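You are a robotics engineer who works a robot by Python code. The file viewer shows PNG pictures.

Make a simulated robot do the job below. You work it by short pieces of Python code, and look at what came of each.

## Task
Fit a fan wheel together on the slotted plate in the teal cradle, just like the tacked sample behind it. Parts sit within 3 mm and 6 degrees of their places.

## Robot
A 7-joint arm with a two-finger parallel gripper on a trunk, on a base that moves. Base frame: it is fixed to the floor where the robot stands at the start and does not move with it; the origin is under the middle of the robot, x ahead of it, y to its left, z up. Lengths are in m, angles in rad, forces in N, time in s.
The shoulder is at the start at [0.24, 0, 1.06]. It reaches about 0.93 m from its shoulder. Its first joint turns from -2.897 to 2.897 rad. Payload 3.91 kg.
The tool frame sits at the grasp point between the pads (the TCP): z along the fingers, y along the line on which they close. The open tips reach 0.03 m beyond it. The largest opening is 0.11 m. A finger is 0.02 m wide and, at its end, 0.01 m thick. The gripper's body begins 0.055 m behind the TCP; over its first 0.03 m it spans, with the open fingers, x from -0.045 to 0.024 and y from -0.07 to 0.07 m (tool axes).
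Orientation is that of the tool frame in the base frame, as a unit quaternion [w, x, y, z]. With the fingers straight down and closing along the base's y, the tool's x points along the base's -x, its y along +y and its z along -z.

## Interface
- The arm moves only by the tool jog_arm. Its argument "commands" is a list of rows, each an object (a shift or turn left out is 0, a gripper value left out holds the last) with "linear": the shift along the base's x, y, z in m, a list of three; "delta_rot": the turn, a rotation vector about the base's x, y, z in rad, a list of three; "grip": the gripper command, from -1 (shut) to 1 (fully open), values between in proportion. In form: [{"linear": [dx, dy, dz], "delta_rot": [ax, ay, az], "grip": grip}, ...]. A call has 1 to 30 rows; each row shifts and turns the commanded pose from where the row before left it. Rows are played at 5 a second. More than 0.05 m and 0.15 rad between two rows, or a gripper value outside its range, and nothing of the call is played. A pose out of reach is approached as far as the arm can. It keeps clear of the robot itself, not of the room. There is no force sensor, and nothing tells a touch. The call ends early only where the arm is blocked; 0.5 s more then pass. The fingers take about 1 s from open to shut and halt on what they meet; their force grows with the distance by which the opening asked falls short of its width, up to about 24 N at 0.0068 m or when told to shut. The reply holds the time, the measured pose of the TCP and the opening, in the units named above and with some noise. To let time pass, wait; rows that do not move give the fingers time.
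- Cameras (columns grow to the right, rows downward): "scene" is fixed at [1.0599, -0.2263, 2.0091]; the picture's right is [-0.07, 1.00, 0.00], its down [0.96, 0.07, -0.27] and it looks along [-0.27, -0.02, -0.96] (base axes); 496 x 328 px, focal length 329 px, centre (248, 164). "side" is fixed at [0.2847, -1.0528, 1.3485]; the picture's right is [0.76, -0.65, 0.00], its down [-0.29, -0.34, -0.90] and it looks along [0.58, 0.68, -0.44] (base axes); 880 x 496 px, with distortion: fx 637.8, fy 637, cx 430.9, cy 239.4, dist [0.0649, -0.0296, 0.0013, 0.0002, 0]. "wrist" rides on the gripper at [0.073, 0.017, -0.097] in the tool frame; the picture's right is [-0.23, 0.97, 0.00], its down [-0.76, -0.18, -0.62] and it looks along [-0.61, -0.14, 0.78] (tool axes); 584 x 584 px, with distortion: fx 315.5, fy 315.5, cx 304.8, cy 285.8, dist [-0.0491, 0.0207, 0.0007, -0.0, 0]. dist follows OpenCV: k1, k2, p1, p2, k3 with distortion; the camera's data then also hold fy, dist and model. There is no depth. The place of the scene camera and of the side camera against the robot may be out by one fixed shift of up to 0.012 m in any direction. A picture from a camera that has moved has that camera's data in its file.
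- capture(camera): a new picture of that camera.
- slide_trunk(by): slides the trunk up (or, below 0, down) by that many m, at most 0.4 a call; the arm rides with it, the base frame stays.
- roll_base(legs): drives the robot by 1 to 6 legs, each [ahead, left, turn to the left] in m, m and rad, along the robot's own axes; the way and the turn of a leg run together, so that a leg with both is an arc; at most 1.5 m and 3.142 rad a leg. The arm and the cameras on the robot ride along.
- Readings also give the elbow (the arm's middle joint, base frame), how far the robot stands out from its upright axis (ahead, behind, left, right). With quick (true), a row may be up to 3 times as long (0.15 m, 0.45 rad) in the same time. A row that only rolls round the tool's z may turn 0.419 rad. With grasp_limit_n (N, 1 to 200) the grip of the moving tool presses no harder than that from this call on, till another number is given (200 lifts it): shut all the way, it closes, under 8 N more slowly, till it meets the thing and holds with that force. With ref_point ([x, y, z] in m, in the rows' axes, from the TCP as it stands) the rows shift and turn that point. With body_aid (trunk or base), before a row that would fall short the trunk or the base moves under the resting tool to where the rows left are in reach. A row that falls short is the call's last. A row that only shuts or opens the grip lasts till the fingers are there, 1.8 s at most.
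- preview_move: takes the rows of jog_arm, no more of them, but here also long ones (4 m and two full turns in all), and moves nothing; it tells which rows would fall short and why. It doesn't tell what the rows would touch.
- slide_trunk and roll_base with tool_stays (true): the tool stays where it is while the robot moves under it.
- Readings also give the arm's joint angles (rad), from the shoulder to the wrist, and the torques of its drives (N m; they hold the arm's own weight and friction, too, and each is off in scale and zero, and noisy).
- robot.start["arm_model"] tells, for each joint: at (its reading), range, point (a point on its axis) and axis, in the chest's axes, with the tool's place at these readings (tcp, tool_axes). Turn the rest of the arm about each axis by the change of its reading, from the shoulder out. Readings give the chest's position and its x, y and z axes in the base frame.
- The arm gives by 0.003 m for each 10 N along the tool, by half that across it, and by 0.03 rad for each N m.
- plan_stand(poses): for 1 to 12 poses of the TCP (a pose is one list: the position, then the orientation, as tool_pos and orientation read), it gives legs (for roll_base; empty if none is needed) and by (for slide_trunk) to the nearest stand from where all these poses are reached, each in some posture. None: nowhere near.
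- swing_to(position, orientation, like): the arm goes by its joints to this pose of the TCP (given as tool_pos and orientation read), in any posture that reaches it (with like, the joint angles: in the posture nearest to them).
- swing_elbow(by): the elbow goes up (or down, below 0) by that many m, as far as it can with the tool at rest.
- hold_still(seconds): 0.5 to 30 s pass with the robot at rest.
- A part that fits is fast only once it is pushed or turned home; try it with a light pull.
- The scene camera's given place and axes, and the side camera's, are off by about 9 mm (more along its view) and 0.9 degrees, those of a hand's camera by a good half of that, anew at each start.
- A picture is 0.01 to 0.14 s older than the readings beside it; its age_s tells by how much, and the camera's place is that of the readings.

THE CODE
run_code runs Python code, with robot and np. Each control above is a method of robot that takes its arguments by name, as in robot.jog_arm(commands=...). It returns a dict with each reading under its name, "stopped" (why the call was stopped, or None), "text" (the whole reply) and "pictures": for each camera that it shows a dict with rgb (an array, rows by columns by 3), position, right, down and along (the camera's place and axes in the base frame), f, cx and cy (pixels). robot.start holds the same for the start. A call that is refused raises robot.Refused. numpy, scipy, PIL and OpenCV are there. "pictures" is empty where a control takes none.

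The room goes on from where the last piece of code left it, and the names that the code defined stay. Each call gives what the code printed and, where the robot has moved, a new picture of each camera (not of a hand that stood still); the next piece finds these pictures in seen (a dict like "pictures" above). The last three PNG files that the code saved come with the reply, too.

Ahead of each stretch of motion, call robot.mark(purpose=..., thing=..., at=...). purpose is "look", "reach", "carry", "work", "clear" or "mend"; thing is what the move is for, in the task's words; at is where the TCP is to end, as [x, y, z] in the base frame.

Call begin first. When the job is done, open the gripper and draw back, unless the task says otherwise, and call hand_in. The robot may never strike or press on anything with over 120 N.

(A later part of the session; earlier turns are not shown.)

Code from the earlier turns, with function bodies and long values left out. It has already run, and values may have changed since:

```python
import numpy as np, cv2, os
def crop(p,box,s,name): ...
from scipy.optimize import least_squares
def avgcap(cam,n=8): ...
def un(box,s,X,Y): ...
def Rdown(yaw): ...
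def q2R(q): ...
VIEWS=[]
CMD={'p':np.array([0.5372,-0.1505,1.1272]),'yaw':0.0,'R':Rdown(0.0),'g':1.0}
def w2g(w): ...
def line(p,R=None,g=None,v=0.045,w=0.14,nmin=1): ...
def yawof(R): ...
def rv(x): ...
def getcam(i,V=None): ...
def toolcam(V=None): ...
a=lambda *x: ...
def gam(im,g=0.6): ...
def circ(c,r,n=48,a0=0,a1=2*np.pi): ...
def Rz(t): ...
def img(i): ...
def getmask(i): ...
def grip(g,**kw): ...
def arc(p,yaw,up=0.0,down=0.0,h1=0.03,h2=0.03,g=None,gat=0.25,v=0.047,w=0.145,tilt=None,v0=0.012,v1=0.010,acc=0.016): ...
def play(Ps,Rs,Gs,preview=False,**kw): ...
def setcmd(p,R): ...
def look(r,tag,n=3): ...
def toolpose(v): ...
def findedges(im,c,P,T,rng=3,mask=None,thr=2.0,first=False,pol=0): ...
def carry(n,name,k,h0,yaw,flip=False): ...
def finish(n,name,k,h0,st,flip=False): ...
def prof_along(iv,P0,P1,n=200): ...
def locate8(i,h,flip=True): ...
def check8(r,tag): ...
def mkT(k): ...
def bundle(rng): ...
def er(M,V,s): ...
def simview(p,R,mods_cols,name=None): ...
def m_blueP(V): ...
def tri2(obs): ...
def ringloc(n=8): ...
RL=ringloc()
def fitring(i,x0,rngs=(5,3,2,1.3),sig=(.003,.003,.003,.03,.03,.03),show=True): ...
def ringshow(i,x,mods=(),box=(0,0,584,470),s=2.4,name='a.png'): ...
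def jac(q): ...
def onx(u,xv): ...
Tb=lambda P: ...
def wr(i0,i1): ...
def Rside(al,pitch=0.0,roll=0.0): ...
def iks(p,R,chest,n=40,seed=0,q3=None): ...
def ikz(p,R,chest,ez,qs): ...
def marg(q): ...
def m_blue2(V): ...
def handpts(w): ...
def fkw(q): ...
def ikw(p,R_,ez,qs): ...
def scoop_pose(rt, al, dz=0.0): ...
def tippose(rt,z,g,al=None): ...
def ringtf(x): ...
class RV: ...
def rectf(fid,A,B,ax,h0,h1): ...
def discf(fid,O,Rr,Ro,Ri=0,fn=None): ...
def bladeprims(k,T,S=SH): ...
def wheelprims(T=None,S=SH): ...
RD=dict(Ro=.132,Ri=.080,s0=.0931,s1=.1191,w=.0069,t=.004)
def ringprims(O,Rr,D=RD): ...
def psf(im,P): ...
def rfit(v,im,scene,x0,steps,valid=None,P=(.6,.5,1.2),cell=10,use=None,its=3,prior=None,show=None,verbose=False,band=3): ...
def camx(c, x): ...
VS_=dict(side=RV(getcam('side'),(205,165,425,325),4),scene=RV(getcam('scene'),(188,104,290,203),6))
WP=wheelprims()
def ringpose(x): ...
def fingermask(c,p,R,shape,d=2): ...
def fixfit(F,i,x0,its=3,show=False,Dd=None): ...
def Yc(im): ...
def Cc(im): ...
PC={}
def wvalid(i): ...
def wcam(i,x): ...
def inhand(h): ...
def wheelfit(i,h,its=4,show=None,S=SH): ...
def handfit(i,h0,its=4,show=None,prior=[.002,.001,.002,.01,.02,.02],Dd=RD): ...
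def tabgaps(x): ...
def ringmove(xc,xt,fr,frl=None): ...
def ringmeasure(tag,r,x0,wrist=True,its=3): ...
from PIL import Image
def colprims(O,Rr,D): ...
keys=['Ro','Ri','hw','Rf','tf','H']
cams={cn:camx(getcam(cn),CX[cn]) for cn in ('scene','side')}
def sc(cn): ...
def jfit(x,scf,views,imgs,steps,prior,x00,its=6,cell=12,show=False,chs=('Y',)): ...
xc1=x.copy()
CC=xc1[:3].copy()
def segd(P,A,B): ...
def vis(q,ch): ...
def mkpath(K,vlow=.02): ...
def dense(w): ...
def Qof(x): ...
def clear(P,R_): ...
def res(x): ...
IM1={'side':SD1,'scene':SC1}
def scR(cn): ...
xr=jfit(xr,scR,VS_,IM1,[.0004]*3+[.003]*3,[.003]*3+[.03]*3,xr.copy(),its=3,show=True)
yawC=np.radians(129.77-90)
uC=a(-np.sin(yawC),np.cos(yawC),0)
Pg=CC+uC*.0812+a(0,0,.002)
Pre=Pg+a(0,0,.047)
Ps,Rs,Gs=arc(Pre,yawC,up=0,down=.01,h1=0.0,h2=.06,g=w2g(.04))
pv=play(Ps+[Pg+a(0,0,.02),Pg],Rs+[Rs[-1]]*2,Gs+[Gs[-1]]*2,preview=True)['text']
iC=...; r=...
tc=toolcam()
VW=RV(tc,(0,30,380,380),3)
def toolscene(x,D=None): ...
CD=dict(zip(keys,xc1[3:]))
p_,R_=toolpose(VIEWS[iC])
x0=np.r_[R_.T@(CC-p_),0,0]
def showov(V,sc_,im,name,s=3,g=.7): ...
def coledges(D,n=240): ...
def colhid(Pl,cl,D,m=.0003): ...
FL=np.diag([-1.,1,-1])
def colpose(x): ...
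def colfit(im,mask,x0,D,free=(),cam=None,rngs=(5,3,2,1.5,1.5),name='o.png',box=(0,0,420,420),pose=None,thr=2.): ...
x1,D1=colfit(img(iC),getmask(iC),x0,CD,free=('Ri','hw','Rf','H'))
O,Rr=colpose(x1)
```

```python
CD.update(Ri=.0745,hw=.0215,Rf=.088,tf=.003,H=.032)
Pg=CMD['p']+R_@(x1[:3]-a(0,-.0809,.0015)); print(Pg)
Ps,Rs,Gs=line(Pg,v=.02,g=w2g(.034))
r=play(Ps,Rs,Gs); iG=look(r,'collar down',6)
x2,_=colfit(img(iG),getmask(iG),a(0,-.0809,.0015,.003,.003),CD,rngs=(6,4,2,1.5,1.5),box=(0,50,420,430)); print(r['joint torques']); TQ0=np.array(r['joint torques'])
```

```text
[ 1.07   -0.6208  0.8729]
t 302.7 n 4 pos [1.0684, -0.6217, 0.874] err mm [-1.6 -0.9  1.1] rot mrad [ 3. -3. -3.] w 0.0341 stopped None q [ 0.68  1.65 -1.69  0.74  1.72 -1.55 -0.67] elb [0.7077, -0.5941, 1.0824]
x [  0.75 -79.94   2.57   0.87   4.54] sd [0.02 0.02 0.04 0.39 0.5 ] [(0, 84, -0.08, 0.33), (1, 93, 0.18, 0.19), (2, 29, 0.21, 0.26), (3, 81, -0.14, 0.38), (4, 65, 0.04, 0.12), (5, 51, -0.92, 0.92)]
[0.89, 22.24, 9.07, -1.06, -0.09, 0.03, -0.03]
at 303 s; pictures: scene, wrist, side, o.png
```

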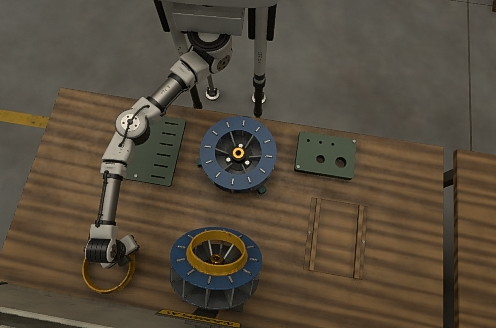

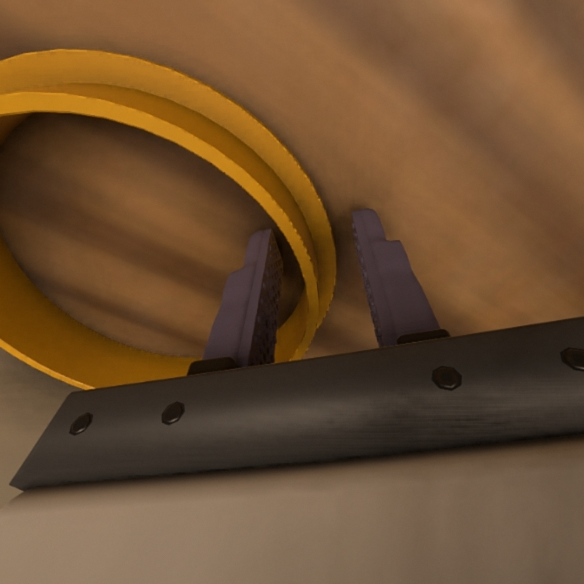

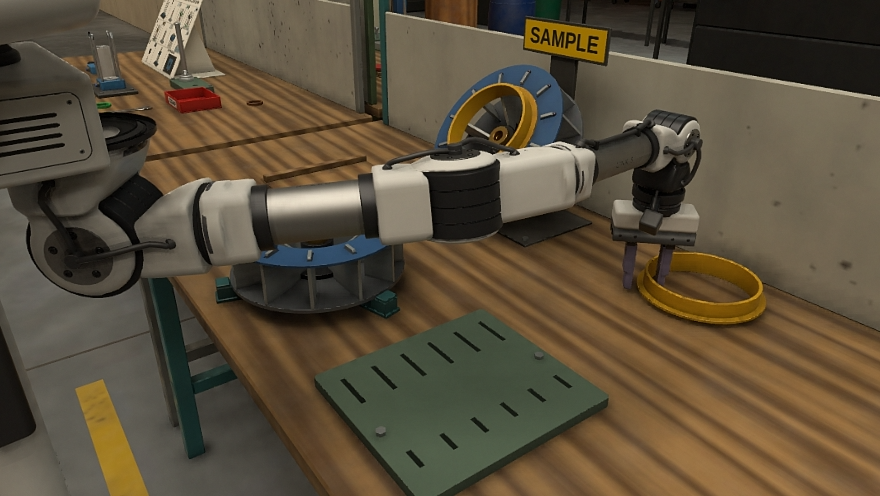

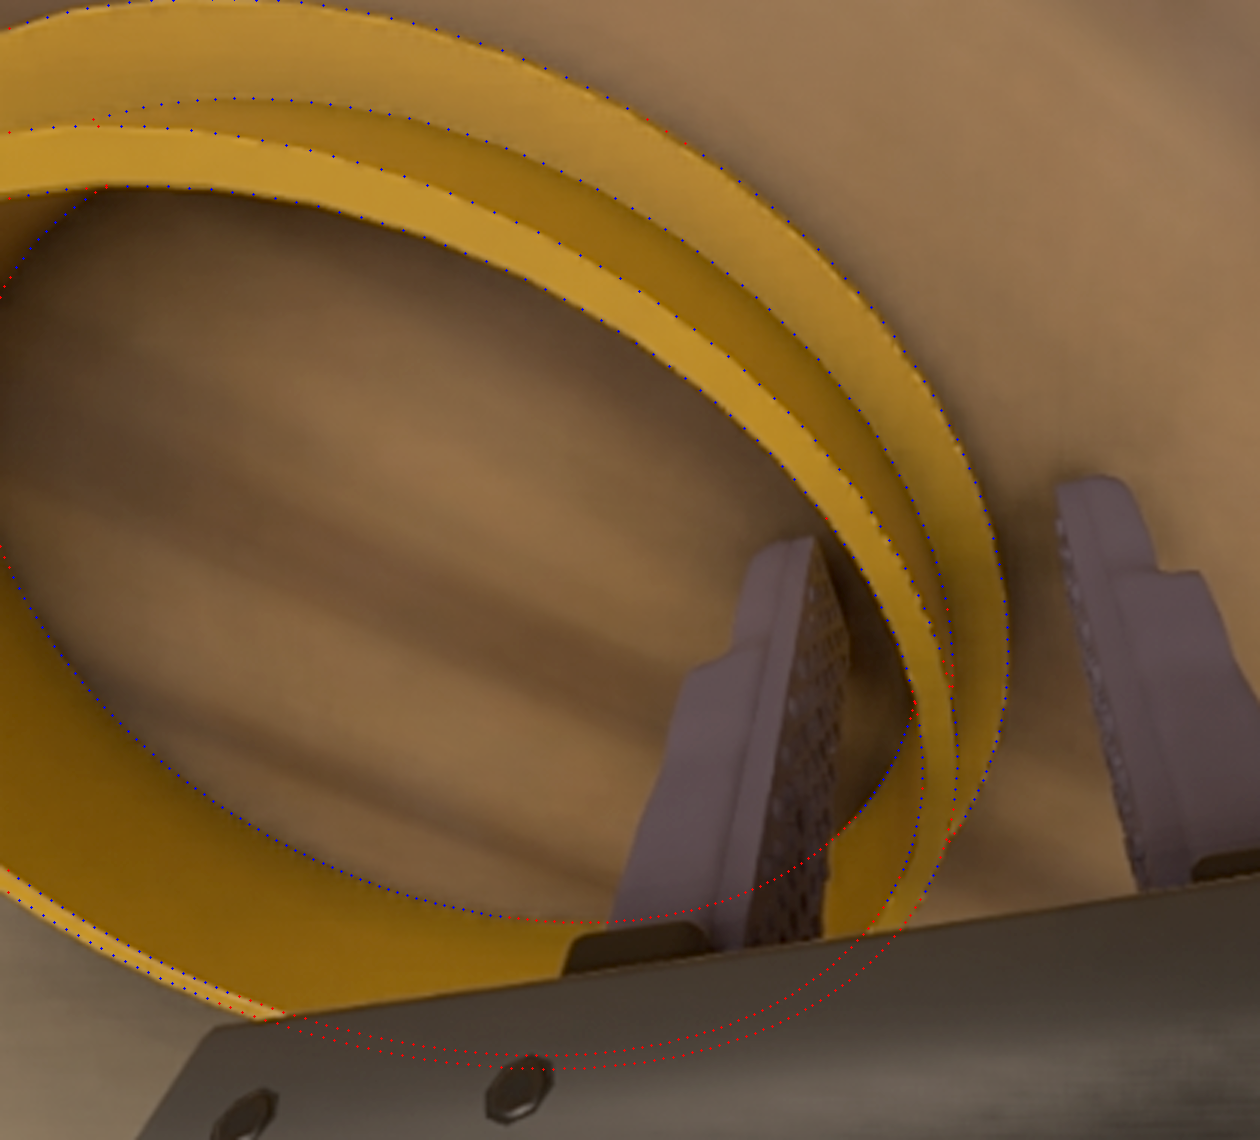

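```python
r=play([CMD['p']+a(0,0,-.001)]*1,[CMD['R']],[w2g(.028)],grasp_limit_n=200)
r=grip(-1); iG2=look(r,'collar shut',4); TQ1=np.array(r['joint torques']); print(TQ1)
x3,_=colfit(img(iG2),getmask(iG2),a(0,-.0809,.0015,.001,.004),CD,rngs=(6,4,2,1.5,1.5),name=None)
if .010<r['width']<.017:
    robot.mark(purpose='carry',thing='yellow collar',at=[float(v) for v in a(.7126,-.2807,.9371+.027)+uC*.081])
    r=play([CMD['p']+a(0,0,z) for z in (.002,.006,.012,.018,.022)],[CMD['R']]*5,[-1]*5); iL=look(r,'collar lifted',6); print(r['joint torques'])
    crop(avgcap('side',6)[0],(590,200,800,350),6,'s.png')
    try: x4,_=colfit(img(iL),getmask(iL),x3,CD,rngs=(12,8,5,3,2,1.5,1.5),box=(0,50,420,430))
    except Exception as e: print(e)
```

```text
t 303.6 n 1 pos [1.0689, -0.6212, 0.8728] err mm [-1.1 -0.4  0.9] rot mrad [ 3. -3. -3.] w 0.0284 stopped None q [ 0.68  1.65 -1.69  0.74  1.72 -1.55 -0.67] elb [0.7062, -0.5956, 1.0797]
grip t 304.4 w 0.014 pos [1.0686, -0.6212, 0.8729] None
[-0.59 22.32  9.23 -1.67 -0.29  0.13 -0.22]
x [  0.23 -81.16   1.19   3.84   4.86] sd [0.02 0.03 0.04 0.49 0.5 ] [(0, 71, 0.07, 0.31), (1, 58, 0.18, 0.19), (2, 17, 0.34, 0.37), (3, 75, -0.21, 0.28), (4, 66, 0.08, 0.16), (5, 43, -1.14, 1.14)]
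t 306.4 n 5 pos [1.0701, -0.6189, 0.8953] err mm [0.1 1.9 1.4] rot mrad [ 8.  3. -1.] w 0.0141 stopped None q [ 0.67  1.68 -1.7   0.72  1.74 -1.57 -0.68] elb [0.7061, -0.5918, 1.0952]
[0.03, 28.29, 11.81, -2.06, -0.5, 0.16, -0.12]
x [ -0.57 -81.26   1.58  -1.93   0.14] sd [0.02 0.03 0.04 0.45 0.48] [(0, 73, -0.15, 0.37), (1, 59, 0.2, 0.2), (2, 17, 0.13, 0.2), (3, 77, -0.07, 0.13), (4, 64, 0.06, 0.15), (5, 45, -0.93, 0.93)]
at 306 s; pictures: scene, wrist, side, s.png, o.png
```

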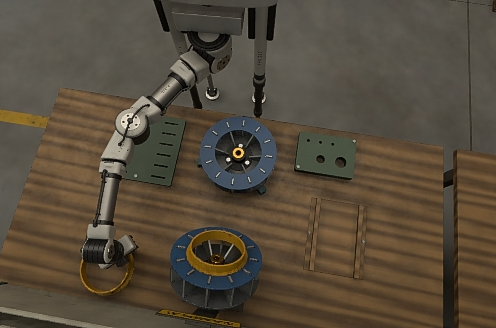

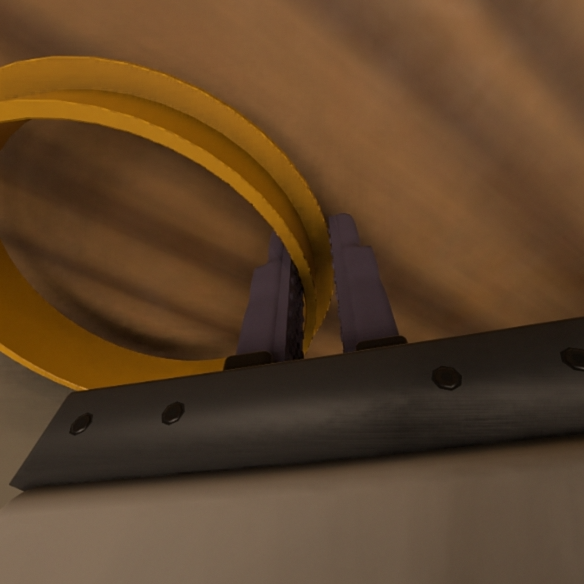

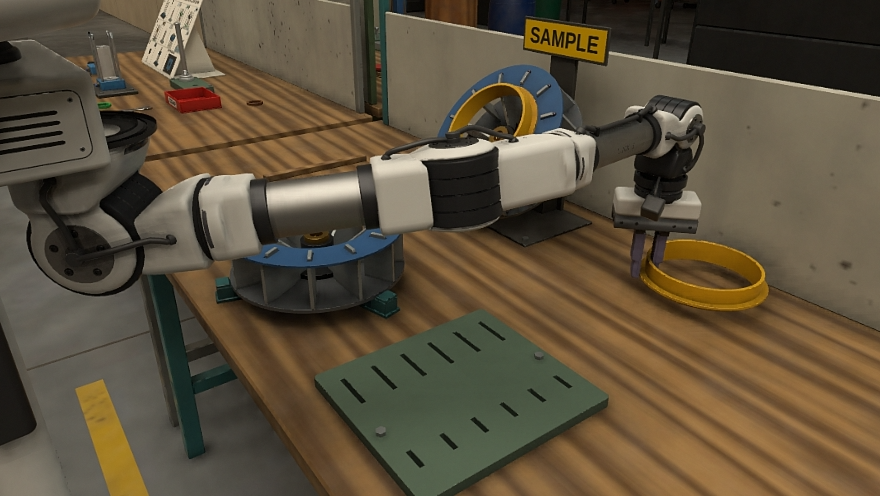

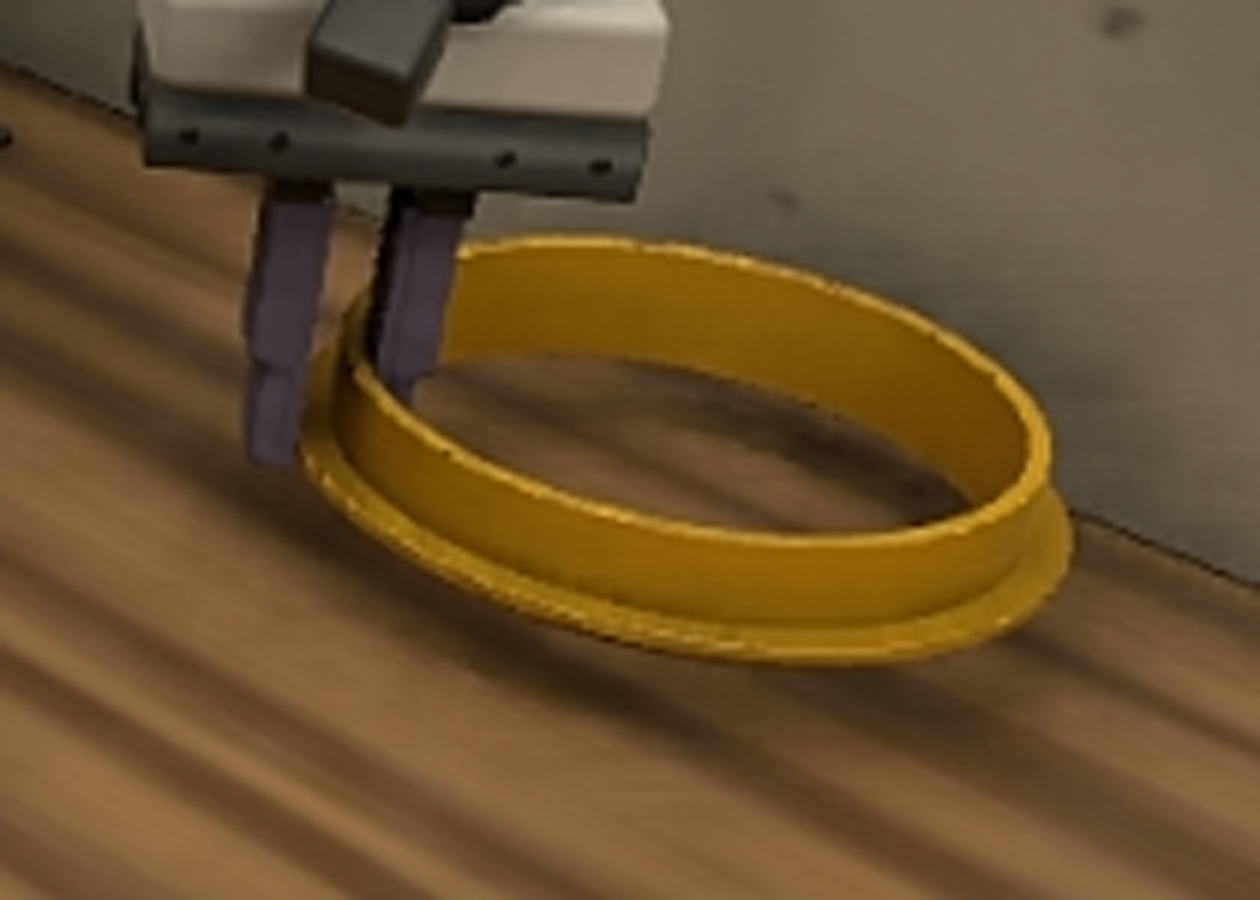

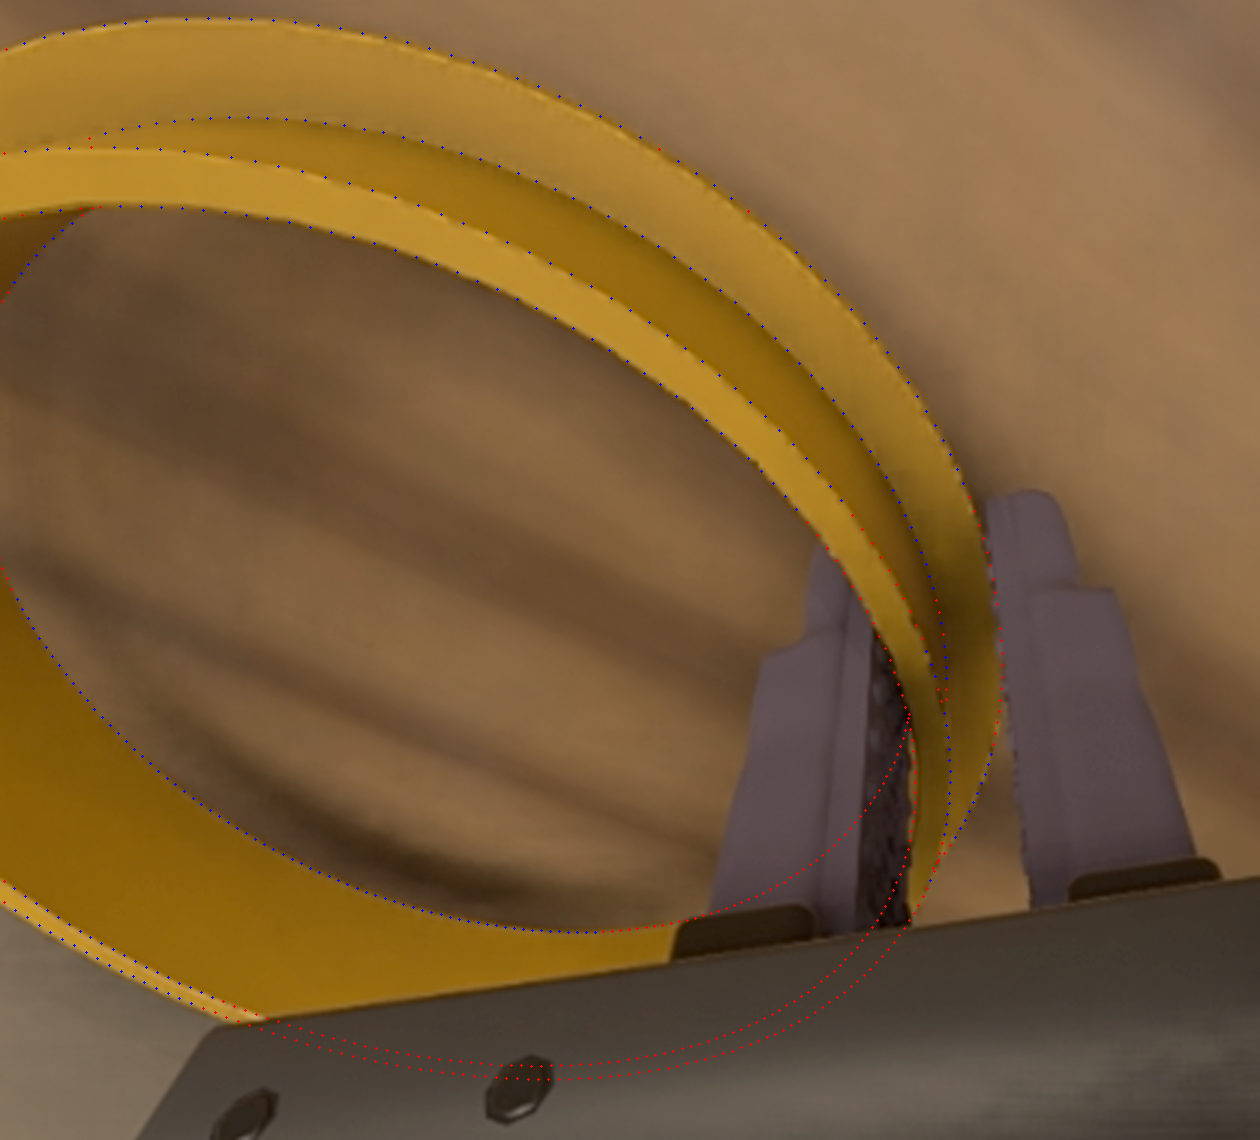

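```python
RO=a(.7126,-.2807,.9371)
Pw=RO+a(0,0,.007+.032)-Rdown(yawC)@x4[:3]; print(Pw)
A=CMD['p'].copy(); t=np.linspace(0,1,400)[:,None]; nrm=a(.7,.715,0)
from scipy.special import comb
CP=[A,A+a(0,0,.05),A+a(-.13,.02,.13),(A+Pw)/2*a(1,1,0)-nrm*.10+a(0,0,1.03),Pw+a(.03,-.06,.05),Pw+a(0,0,.05),Pw]
X=sum(comb(6,k)*(1-t)**(6-k)*t**k*CP[k] for k in range(7))
ds=np.linalg.norm(np.diff(X,axis=0),axis=1); S_=np.r_[0,np.cumsum(ds)]; sm=(S_[1:]+S_[:-1])/2
vel=np.minimum(.036,np.minimum(np.sqrt(.003**2+2*.005*sm),np.sqrt(.003**2+2*.004*(S_[-1]-sm))))
T_=np.r_[0,np.cumsum(ds/vel)]; n=int(np.ceil(T_[-1])); tt=np.linspace(0,T_[-1],n+1)[1:]
Ps=list(np.stack([np.interp(tt,T_,X[:,k]) for k in range(3)],1)); Rs=[Rdown(yawC)]*n
SMP=np.array([getcam('scene').onz(np.array(uv)/2,z) for uv,z in (((341,517),1.03),((360,478),.98),((395,459),.955),((432,453),.95),((340,560),.98))]); print(SMP.round(3))
for P in Ps:
    c=P+Rs[0]@x4[:3]; print(P.round(3),'sample',(np.hypot(*(SMP[:,:2]-c[:2]).T).min()-.088).round(3),'wheel dr',(np.hypot(*(c-RO)[:2])-.088-.132).round(3),'dz',(c[2]-.032-.9421).round(3))
pv=play(Ps+[Pw-a(0,0,.014)],Rs+Rs[:1],[-1]*(n+1),preview=True)['text']; print(n,pv)
```

```text
[ 0.6602 -0.2186  0.9777]
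[[ 1.079 -0.44   1.03 ]
 [ 1.021 -0.43   0.98 ]
 [ 0.987 -0.385  0.955]
 [ 0.973 -0.328  0.95 ]
 [ 1.14  -0.444  0.98 ]]
[ 1.069 -0.621  0.899] sample 0.151 wheel dr 0.354 dz -0.076
[ 1.066 -0.62   0.909] sample 0.151 wheel dr 0.351 dz -0.067
[ 1.057 -0.618  0.921] sample 0.15 wheel dr 0.343 dz -0.054
[ 1.043 -0.613  0.935] sample 0.147 wheel dr 0.33 dz -0.04
[ 1.024 -0.606  0.95 ] sample 0.14 wheel dr 0.312 dz -0.026
[ 1.    -0.595  0.964] sample 0.13 wheel dr 0.287 dz -0.012
[ 0.972 -0.58   0.977] sample 0.121 wheel dr 0.257 dz 0.001
[ 0.944 -0.561  0.988] sample 0.106 wheel dr 0.225 dz 0.012
[ 0.916 -0.541  0.997] sample 0.092 wheel dr 0.191 dz 0.021
[ 0.889 -0.519  1.004] sample 0.082 wheel dr 0.157 dz 0.028
[ 0.863 -0.495  1.01 ] sample 0.077 wheel dr 0.123 dz 0.034
[ 0.837 -0.47   1.014] sample 0.078 wheel dr 0.088 dz 0.039
[ 0.813 -0.444  1.018] sample 0.084 wheel dr 0.053 dz 0.042
[ 0.79  -0.417  1.02 ] sample 0.084 wheel dr 0.017 dz 0.044
[ 0.768 -0.389  1.022] sample 0.091 wheel dr -0.018 dz 0.046
[ 0.747 -0.361  1.022] sample 0.103 wheel dr -0.054 dz 0.047
[ 0.726 -0.331  1.022] sample 0.117 wheel dr -0.089 dz 0.046
[ 0.709 -0.304  1.02 ] sample 0.127 wheel dr -0.122 dz 0.045
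[ 0.694 -0.28   1.018] sample 0.139 wheel dr -0.15 dz 0.042
[ 0.682 -0.259  1.014] sample 0.151 wheel dr -0.174 dz 0.038
[ 0.672 -0.242  1.008] sample 0.161 wheel dr -0.194 dz 0.033
[ 0.665 -0.228  1.001] sample 0.17 wheel dr -0.209 dz 0.025
[ 0.661 -0.221  0.991] sample 0.175 wheel dr -0.217 dz 0.015
[ 0.66  -0.219  0.983] sample 0.176 wheel dr -0.22 dz 0.007
[ 0.66  -0.219  0.978] sample 0.176 wheel dr -0.22 dz 0.002
25 every row is in reach
at 306 s; pictures: scene, wrist, side
```

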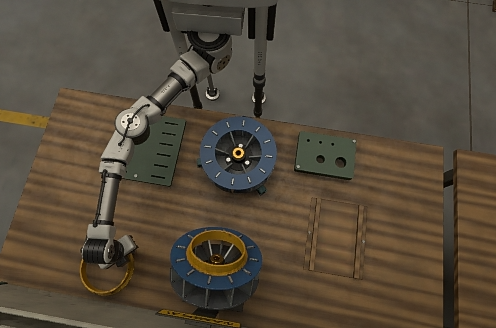

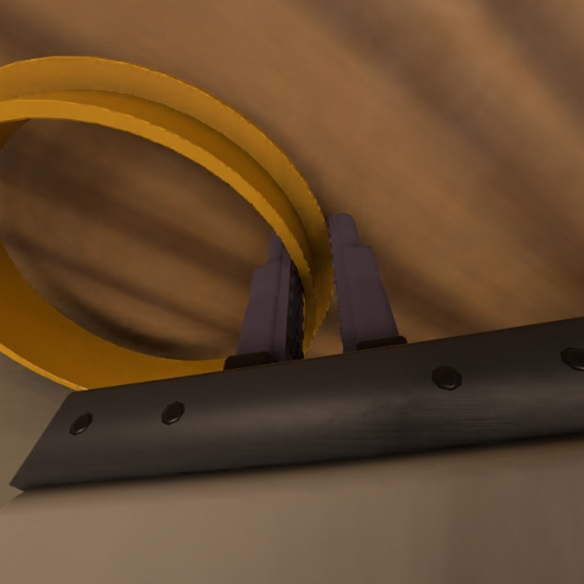

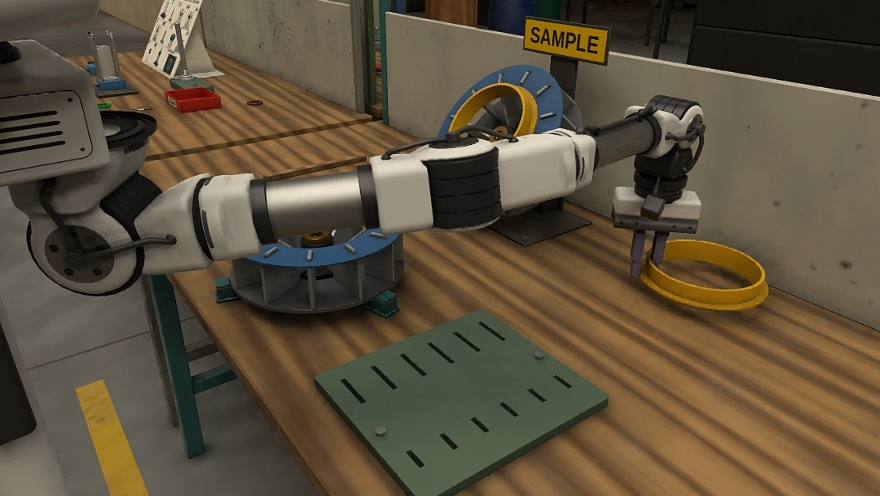

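```python
r=play(Ps,Rs,[-1]*n); iW=look(r,'collar over wheel',8); print(r['joint torques'],r['chest position'])
crop(VIEWS[iW],(0,0,584,440),2.5,'w.png')
x5,_=colfit(img(iW),getmask(iW),x4,CD,rngs=(8,5,3,2,1.5,1.5),box=(0,0,420,430))
```

```text
t 311.8 n 25 pos [0.662, -0.2177, 0.977] err mm [ 1.8  0.9 -0.7] rot mrad [ 8.  3. -1.] w 0.0144 stopped None q [ 0.66  1.85 -1.24  2.4   2.   -1.57  1.07] elb [0.7009, -0.5795, 1.1647]
[1.01, 11.61, 13.65, -3.5, -0.24, -0.47, -0.12] [0.3128, -0.386, 1.0557]
x [ -0.7  -81.38   3.02 -18.44   3.6 ] sd [0.02 0.02 0.04 0.44 0.42] [(0, 74, 0.03, 0.31), (1, 64, 0.17, 0.18), (2, 19, 0.28, 0.28), (3, 82, -0.17, 0.17), (4, 68, -0.03, 0.12), (5, 41, -0.76, 0.76)]
at 312 s; pictures: scene, wrist, side, w.png, o.png
```

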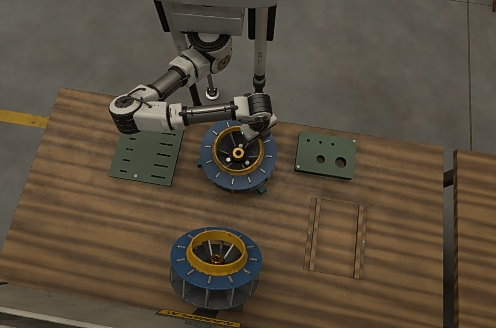

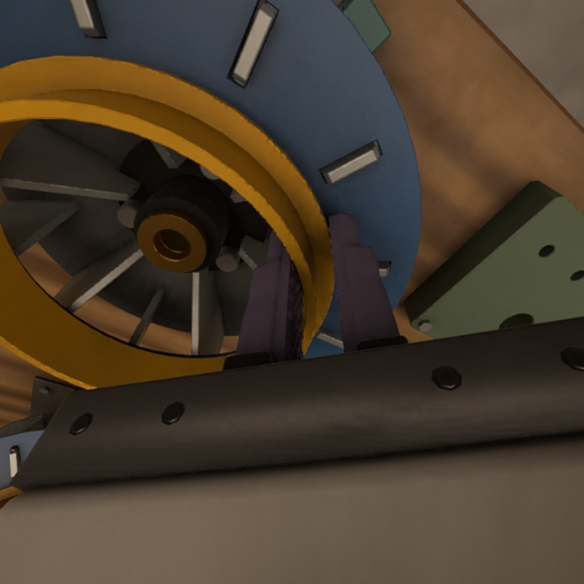

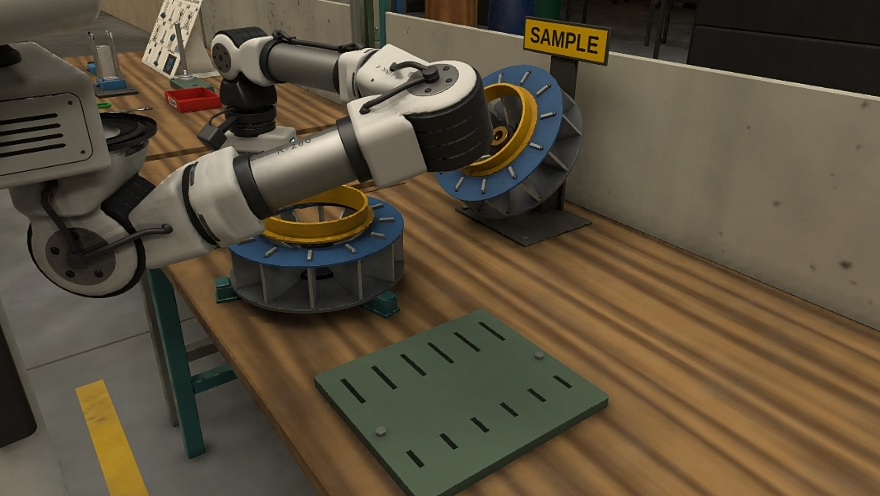

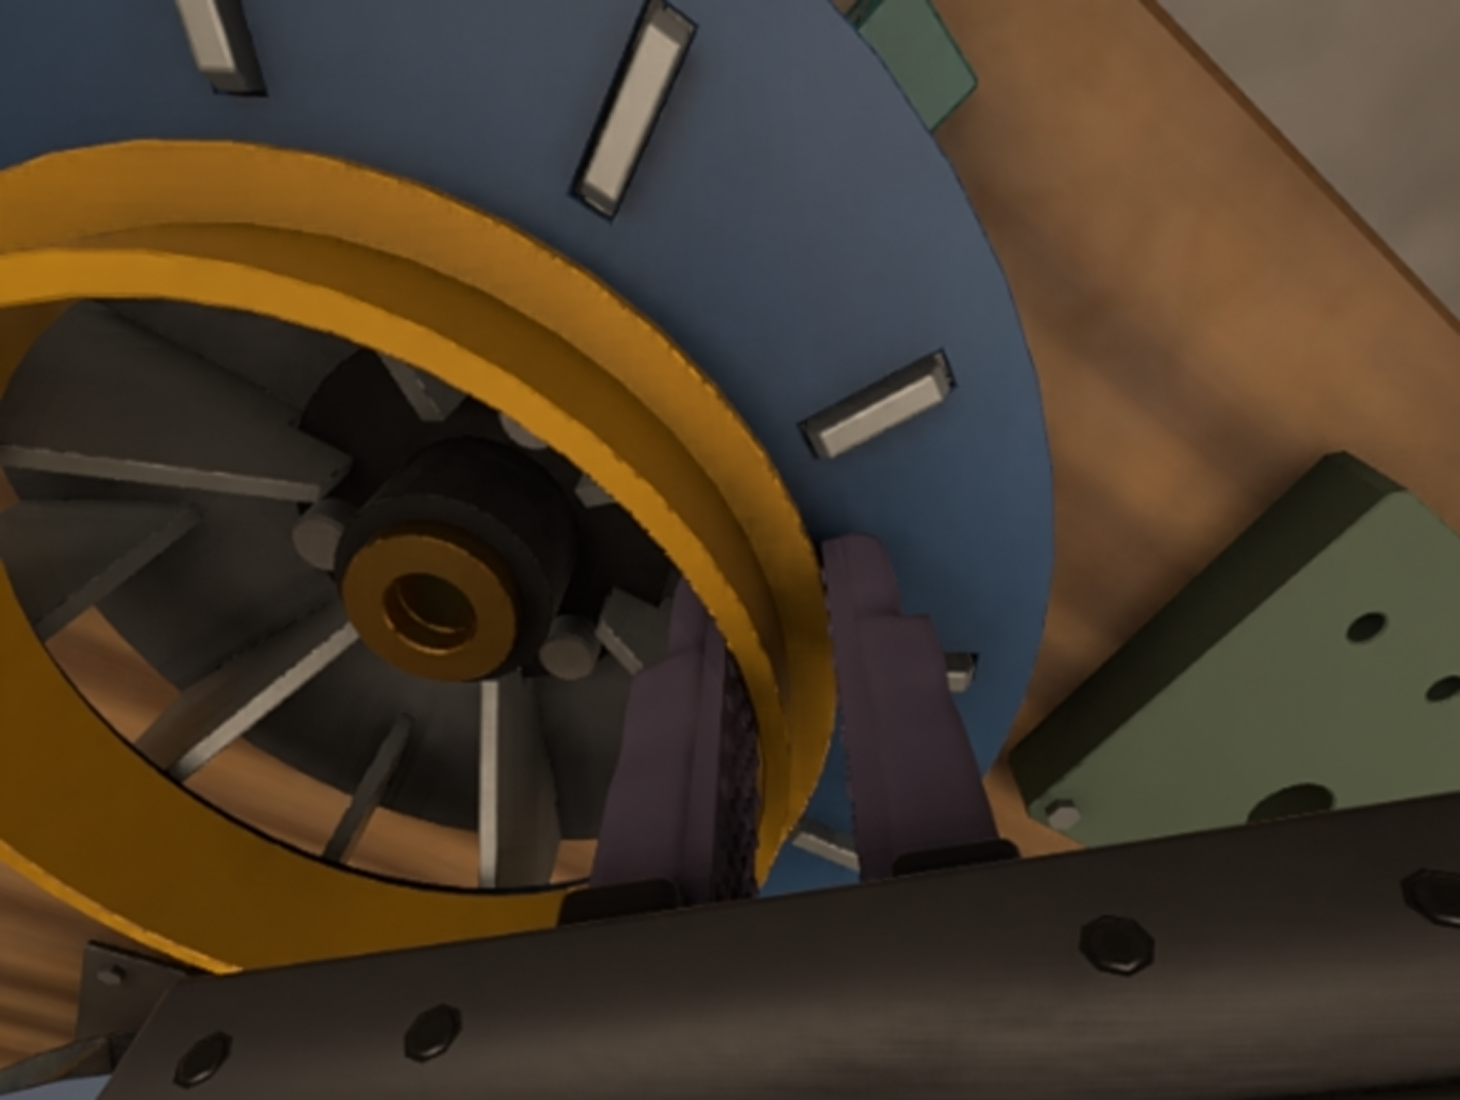

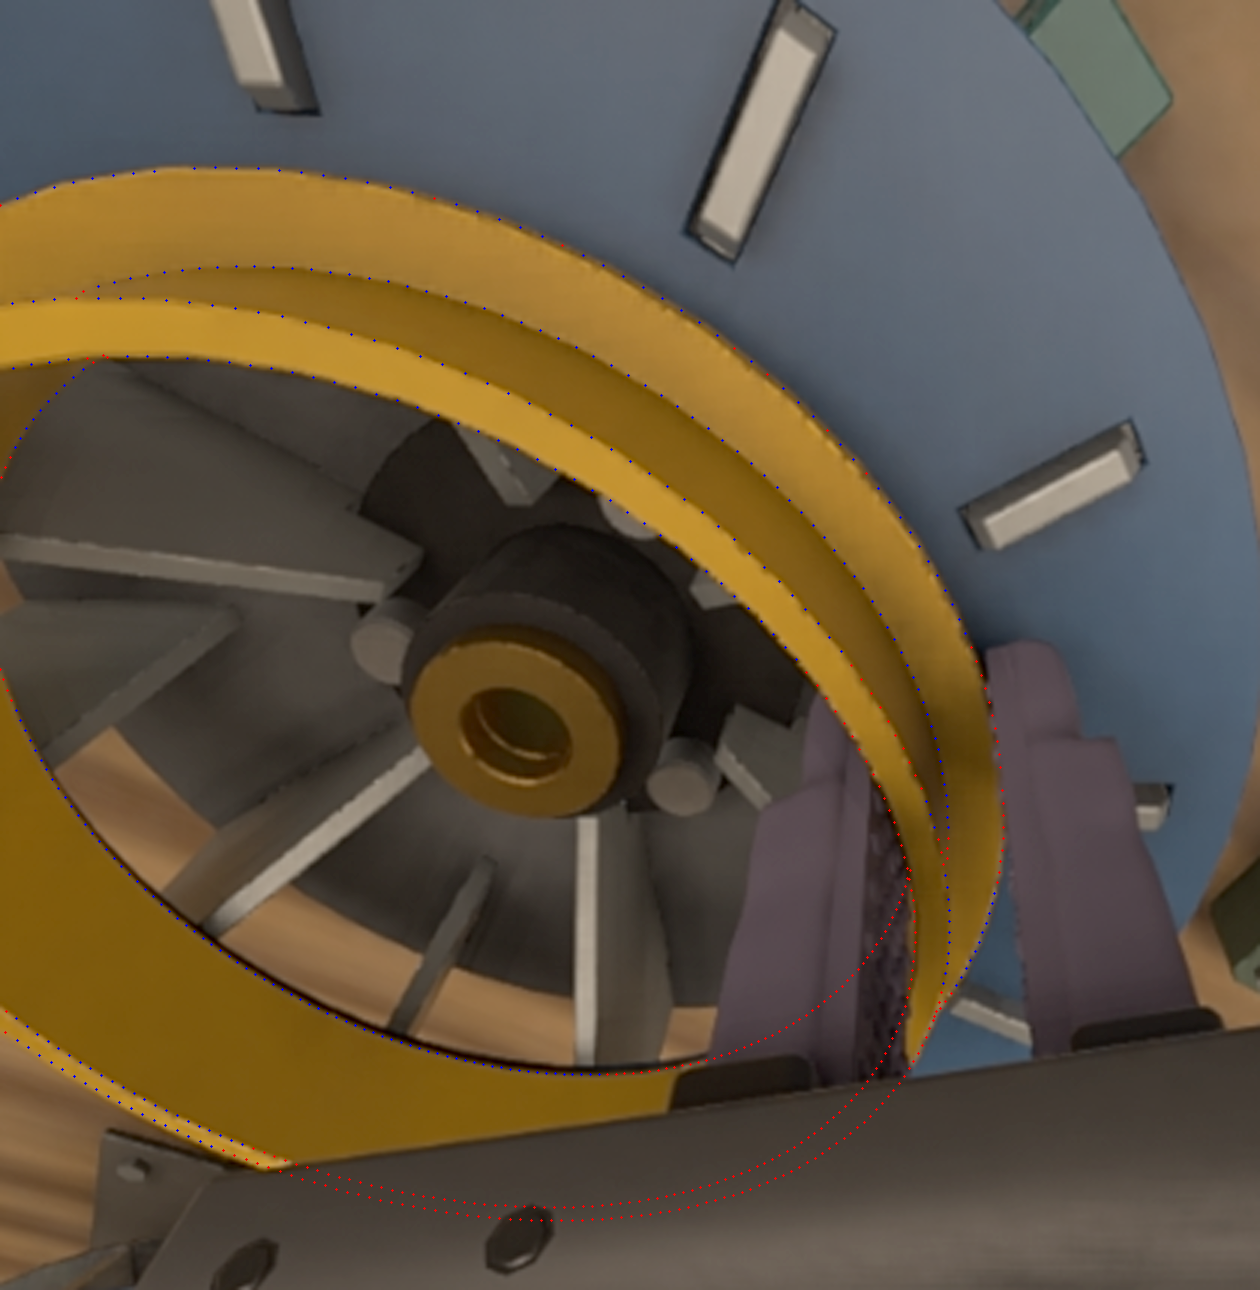

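```python
print(type(RL),[np.shape(v) for v in RL])
def ringfit(i,xcol,name='o2.png',rngs=(8,5,3,2,1.5,1.5)):
    p_,R_=toolpose(VIEWS[i]); im=img(i); mask=getmask(i).copy()
    Oc,Rc=colpose(xcol); hull=np.concatenate([circ(a(0,0,z),rr,90)[0] for rr,z in((CD['Ro'],0),(CD['Rf'],-CD['hw']),(CD['Rf'],-CD['hw']-CD['tf']))])@Rc.T+Oc
    m2=np.zeros_like(mask); cv2.fillConvexPoly(m2,cv2.convexHull(tc.proj(hull).round().astype(np.int32)),1); mask|=cv2.dilate(m2,np.ones((9,9),np.uint8))
    Pc,Tc=circ(a(0,0,0),RD['Ro'],480); Ps_=[Pc];Ts_=[Tc]; 
    for k in range(12):
        Rk=Rz(k*np.pi/6); w=RD['w']/2; C=[a(RD['s0'],-w,0),a(RD['s1'],-w,0),a(RD['s1'],w,0),a(RD['s0'],w,0)]
        for j in range(4):
            A_,B_=C[j],C[(j+1)%4]; m=14 if j%2==0 else 5; s=np.linspace(.15,.85,m)[:,None]; Ps_.append((A_+(B_-A_)*s)@Rk.T); Ts_.append(np.tile(Rk@(B_-A_)/np.linalg.norm(B_-A_),(m,1)))
    PL,TL=np.concatenate(Ps_),np.concatenate(Ts_); kind=np.r_[np.zeros(480),np.ones(len(PL)-480)]
    Rr0=ringpose(xr)[1]
    def pose(x): return R_.T@(RO+x[:3]-p_),R_.T@rv(x[3:6])@Rr0
    # hide slot edges behind tabs
    cl=Rr0.T@(p_+R_@tc.pos-RO); d=cl-PL; d/=d[:,2:3]; X=PL[:,None]+d[:,None]*np.linspace(0,.0055,12)[None,:,None]
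    an=np.arctan2(X[...,1],X[...,0]); an-=np.round(an/(np.pi/6))*(np.pi/6); rr=np.hypot(X[...,0],X[...,1])
    hid=((np.abs(rr*np.sin(an))<.003)&(rr*np.cos(an)>.0936)&(rr*np.cos(an)<.1186)).any(1)
    facing=(kind==0)&(((cl-PL)[:,:2]*PL[:,:2]).sum(1)>0); iv=np.where(~hid&~facing)[0]; x=np.zeros(6); x[:3]=ringfit.d
    for rng in rngs:
        O,Rr=pose(x); use=iv if rng<3.5 else iv[kind[iv]==0]
        oi,q,nn,g=findedges(im,tc,PL[use]@Rr.T+O,TL[use]@Rr.T,rng,mask,2.); ii=use[oi]
        def f(x):
            O,Rr=pose(x); return np.r_[((tc.proj(PL[ii]@Rr.T+O)-q)*nn).sum(1)/.4,(x[:3]-ringfit.d)/.002,x[3:]/.003]
        so=least_squares(f,x,loss='cauchy',f_scale=1.5 if rng<2.5 else 4,x_scale=.001); x=so.x
    e=f(x)[:-6]*.4; print('ring d',(x*1e3).round(2),'sd',(np.sqrt(np.diag(np.linalg.inv(so.jac.T@so.jac)))*1e3).round(2),[(int((kind[ii]==k).sum()),np.median(np.abs(e[kind[ii]==k])).round(2)) for k in(0,1)])
    O,Rr=pose(x); s=3; out=gam(cv2.resize(np.clip(im,0,255).astype(np.uint8)[:400,:450],None,fx=s,fy=s,interpolation=cv2.INTER_CUBIC),.7).copy(); uv=tc.proj(PL@Rr.T+O)
    for k in iv: cv2.circle(out,tuple(int(v) for v in np.clip((uv[k]+.5)*s,-9,9999)),1,(0,255,0) if k in ii else (255,0,0),-1)
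    for u_ in tc.proj(circ(a(0,0,-.004),.08,200)[0]@Rr.T+O): cv2.circle(out,tuple(int(v) for v in np.clip((u_+.5)*s,-9,9999)),1,(0,255,255),-1)
    Image.fromarray(out).save(name)
    Rw=Rr0@Rr.T; top=Rw@(Oc-O); ax=Rw@Rc[:,2]; bot=top-ax*CD['H']
    print('collar top rel ring',(top*1e3).round(2),'axis',(ax*1e3).round(1),'spigot bottom centre',(bot*1e3).round(2),'tool',(RO-Rw@O).round(4))
    return top,ax,bot,RO-Rw@O,Rw
ringfit.d=np.zeros(3)
top,ax,bot,ptool,Rtool=ringfit(iW,x5)
SD2=avgcap('side',16)[0]; SC2=avgcap('scene',16)[0]; IM2={'side':SD2,'scene':SC2}
def colw(x): return RO+x[:3],rv(a(-x[4],x[3],0))
def scC(cn):
    def f(x):
        O,Rr=ringpose(xr); return cams[cn]+(WP+ringprims(O,Rr)+colprims(*colw(x),CD),)
    return f
xw=np.r_[top,ax[:2]]
for cn in cams: showov(VS_[cn],scC(cn)(xw),IM2[cn]['rgb'],f'o_{cn}.png')
```

```text
<class 'tuple'> [(560, 3), (560, 3)]
ring d [  1.76   1.3    0.55  -4.51 -13.99   3.26] sd [0.04 0.08 0.45 3.36 3.88 0.71] [(72, np.float64(0.29)), (51, np.float64(0.23))]
collar top rel ring [ 0.26 -0.97 36.15] axis [ 31.4 -22.9 999.2] spigot bottom centre [-0.74 -0.24  4.17] tool [ 0.6605 -0.2194  0.9778]
at 312 s; pictures: o2.png, o_scene.png, o_side.png
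```

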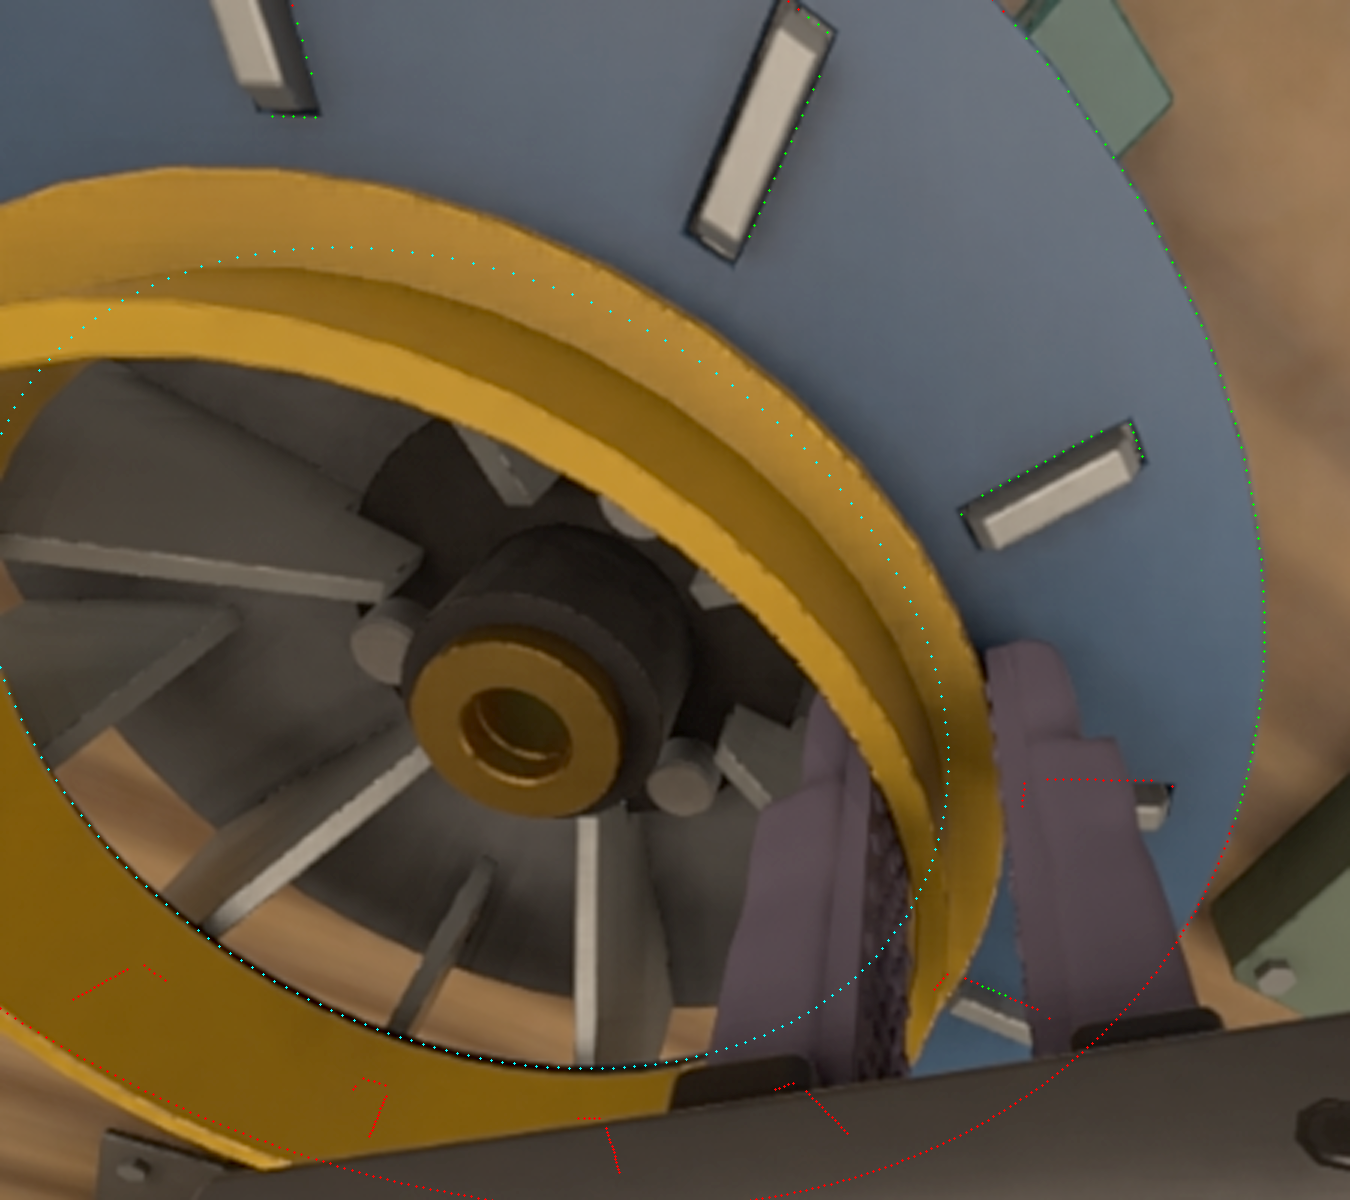

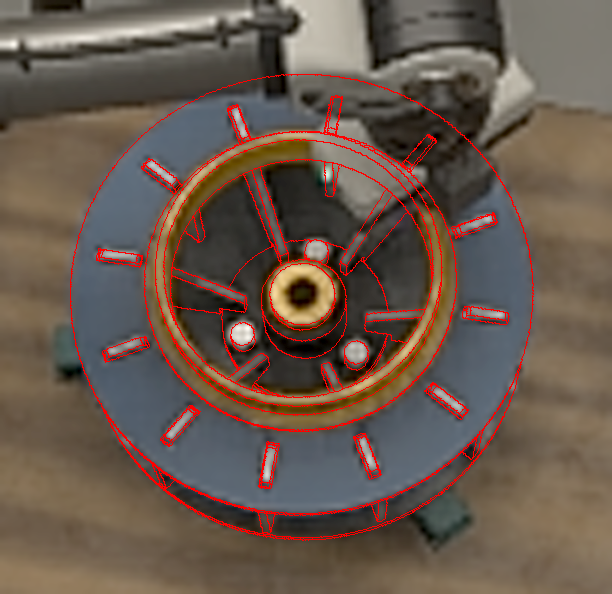

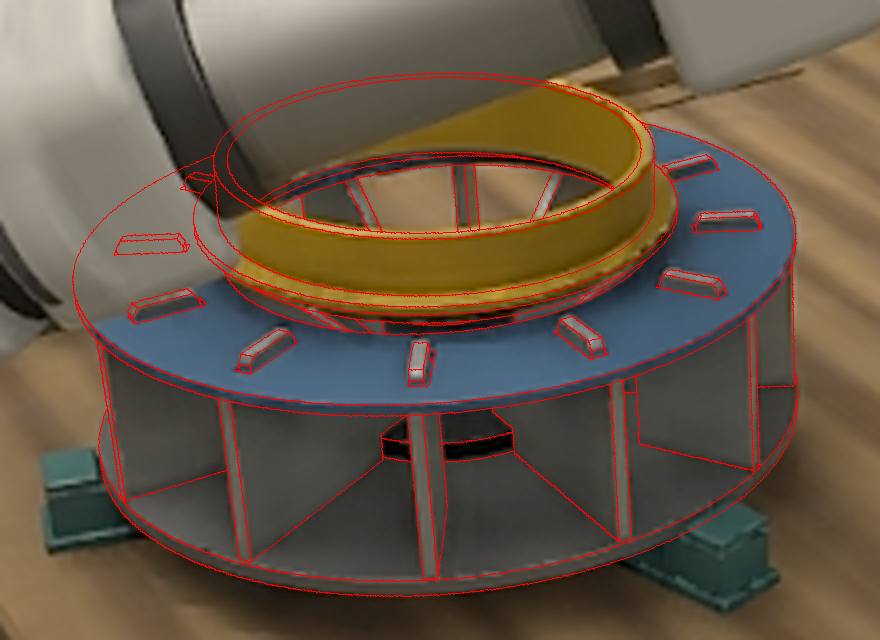

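```python
def vmask(cn,poly):
    V=VS_[cn]; m=np.ones(IM1[cn]['rgb'].shape[:2],np.uint8); P=np.array([un(V.box,V.SS,X,Y) for X,Y in poly]); cv2.fillPoly(m,[P.round().astype(np.int32)],0); return cv2.erode(m,np.ones((5,5),np.uint8))>0
VAL={'side':vmask('side',[(-40,380),(95,325),(238,264),(242,217),(560,80),(660,62),(700,92),(900,40),(900,-40),(-40,-40)]),
     'scene':vmask('scene',[(-30,130),(200,100),(303,100),(305,165),(370,222),(450,217),(500,192),(540,100),(640,90),(640,-30),(-30,-30)])}
def jfit2(x,scf,views,imgs,steps,prior,x00,its=4,cell=10,use=None,val=None,show=False,chs=('Y','C')):
    for it in range(its):
        Hs=np.diag(1/np.array(prior)**2); g=-Hs@(x-x00); cs=[]; per={}
        for cn in views:
            for ch in chs:
                f=Yc if ch=='Y' else Cc
                xx,Hm,c=rfit(views[cn],f(imgs[cn]['f32']),scf(cn),x,steps,valid=None if val is None else val[cn],P=PC[cn,ch],cell=cell,use=use,its=1,prior=np.ones(len(x))*.05,show=(f'g_{cn}.png',4,0 if cn=='side' else 1) if (show and it==its-1 and ch=='Y') else None)
                g=g+(Hm+np.eye(len(x))/.05**2)@((xx-x)/1.15); Hs=Hs+Hm; cs.append(round(float(c),3))
        x=x+np.linalg.solve(Hs,g)*1.1
        print(cs,(x*1e3).round(2))
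    print('sd',(np.sqrt(np.diag(np.linalg.inv(Hs)))*1e3).round(2))
    return x
USE=[21,22,23,24,25,26]
xw2=jfit2(xw.copy(),scC,VS_,IM2,[.0004]*3+[.005]*2,[.003]*3+[.05]*2,xw.copy(),its=5,use=USE,val=VAL,show=True)
O,Rr=colw(xw2); print('bottom',((O-Rr[:,2]*CD['H']-RO)*1e3).round(2))
p_,R_=toolpose(VIEWS[iW]); Oc,Rc=colpose(x5); print('by readings',((p_+R_@Oc-RO)*1e3).round(2),((R_@Rc)[:,2]*1e3).round(1))
```

```text
[1.049, 0.159, 0.834, 0.134] [  0.1   -0.54  36.53  24.48 -22.13]
[0.912, 0.155, 0.823, 0.132] [  0.04  -0.38  36.72  20.42 -21.01]
[0.891, 0.154, 0.823, 0.132] [ -0.01  -0.3   36.77  18.59 -19.9 ]
[0.891, 0.156, 0.82, 0.133] [ -0.02  -0.32  36.77  17.9  -18.71]
[0.894, 0.155, 0.82, 0.133] [ -0.03  -0.31  36.79  17.72 -18.75]
sd [0.03 0.03 0.03 0.37 0.53]
bottom [-0.6   0.29  4.8 ]
by readings [ 1.52  0.49 36.71] [ 17.5 -18.3 999.7]
at 312 s; pictures: g_side.png, g_scene.png
```

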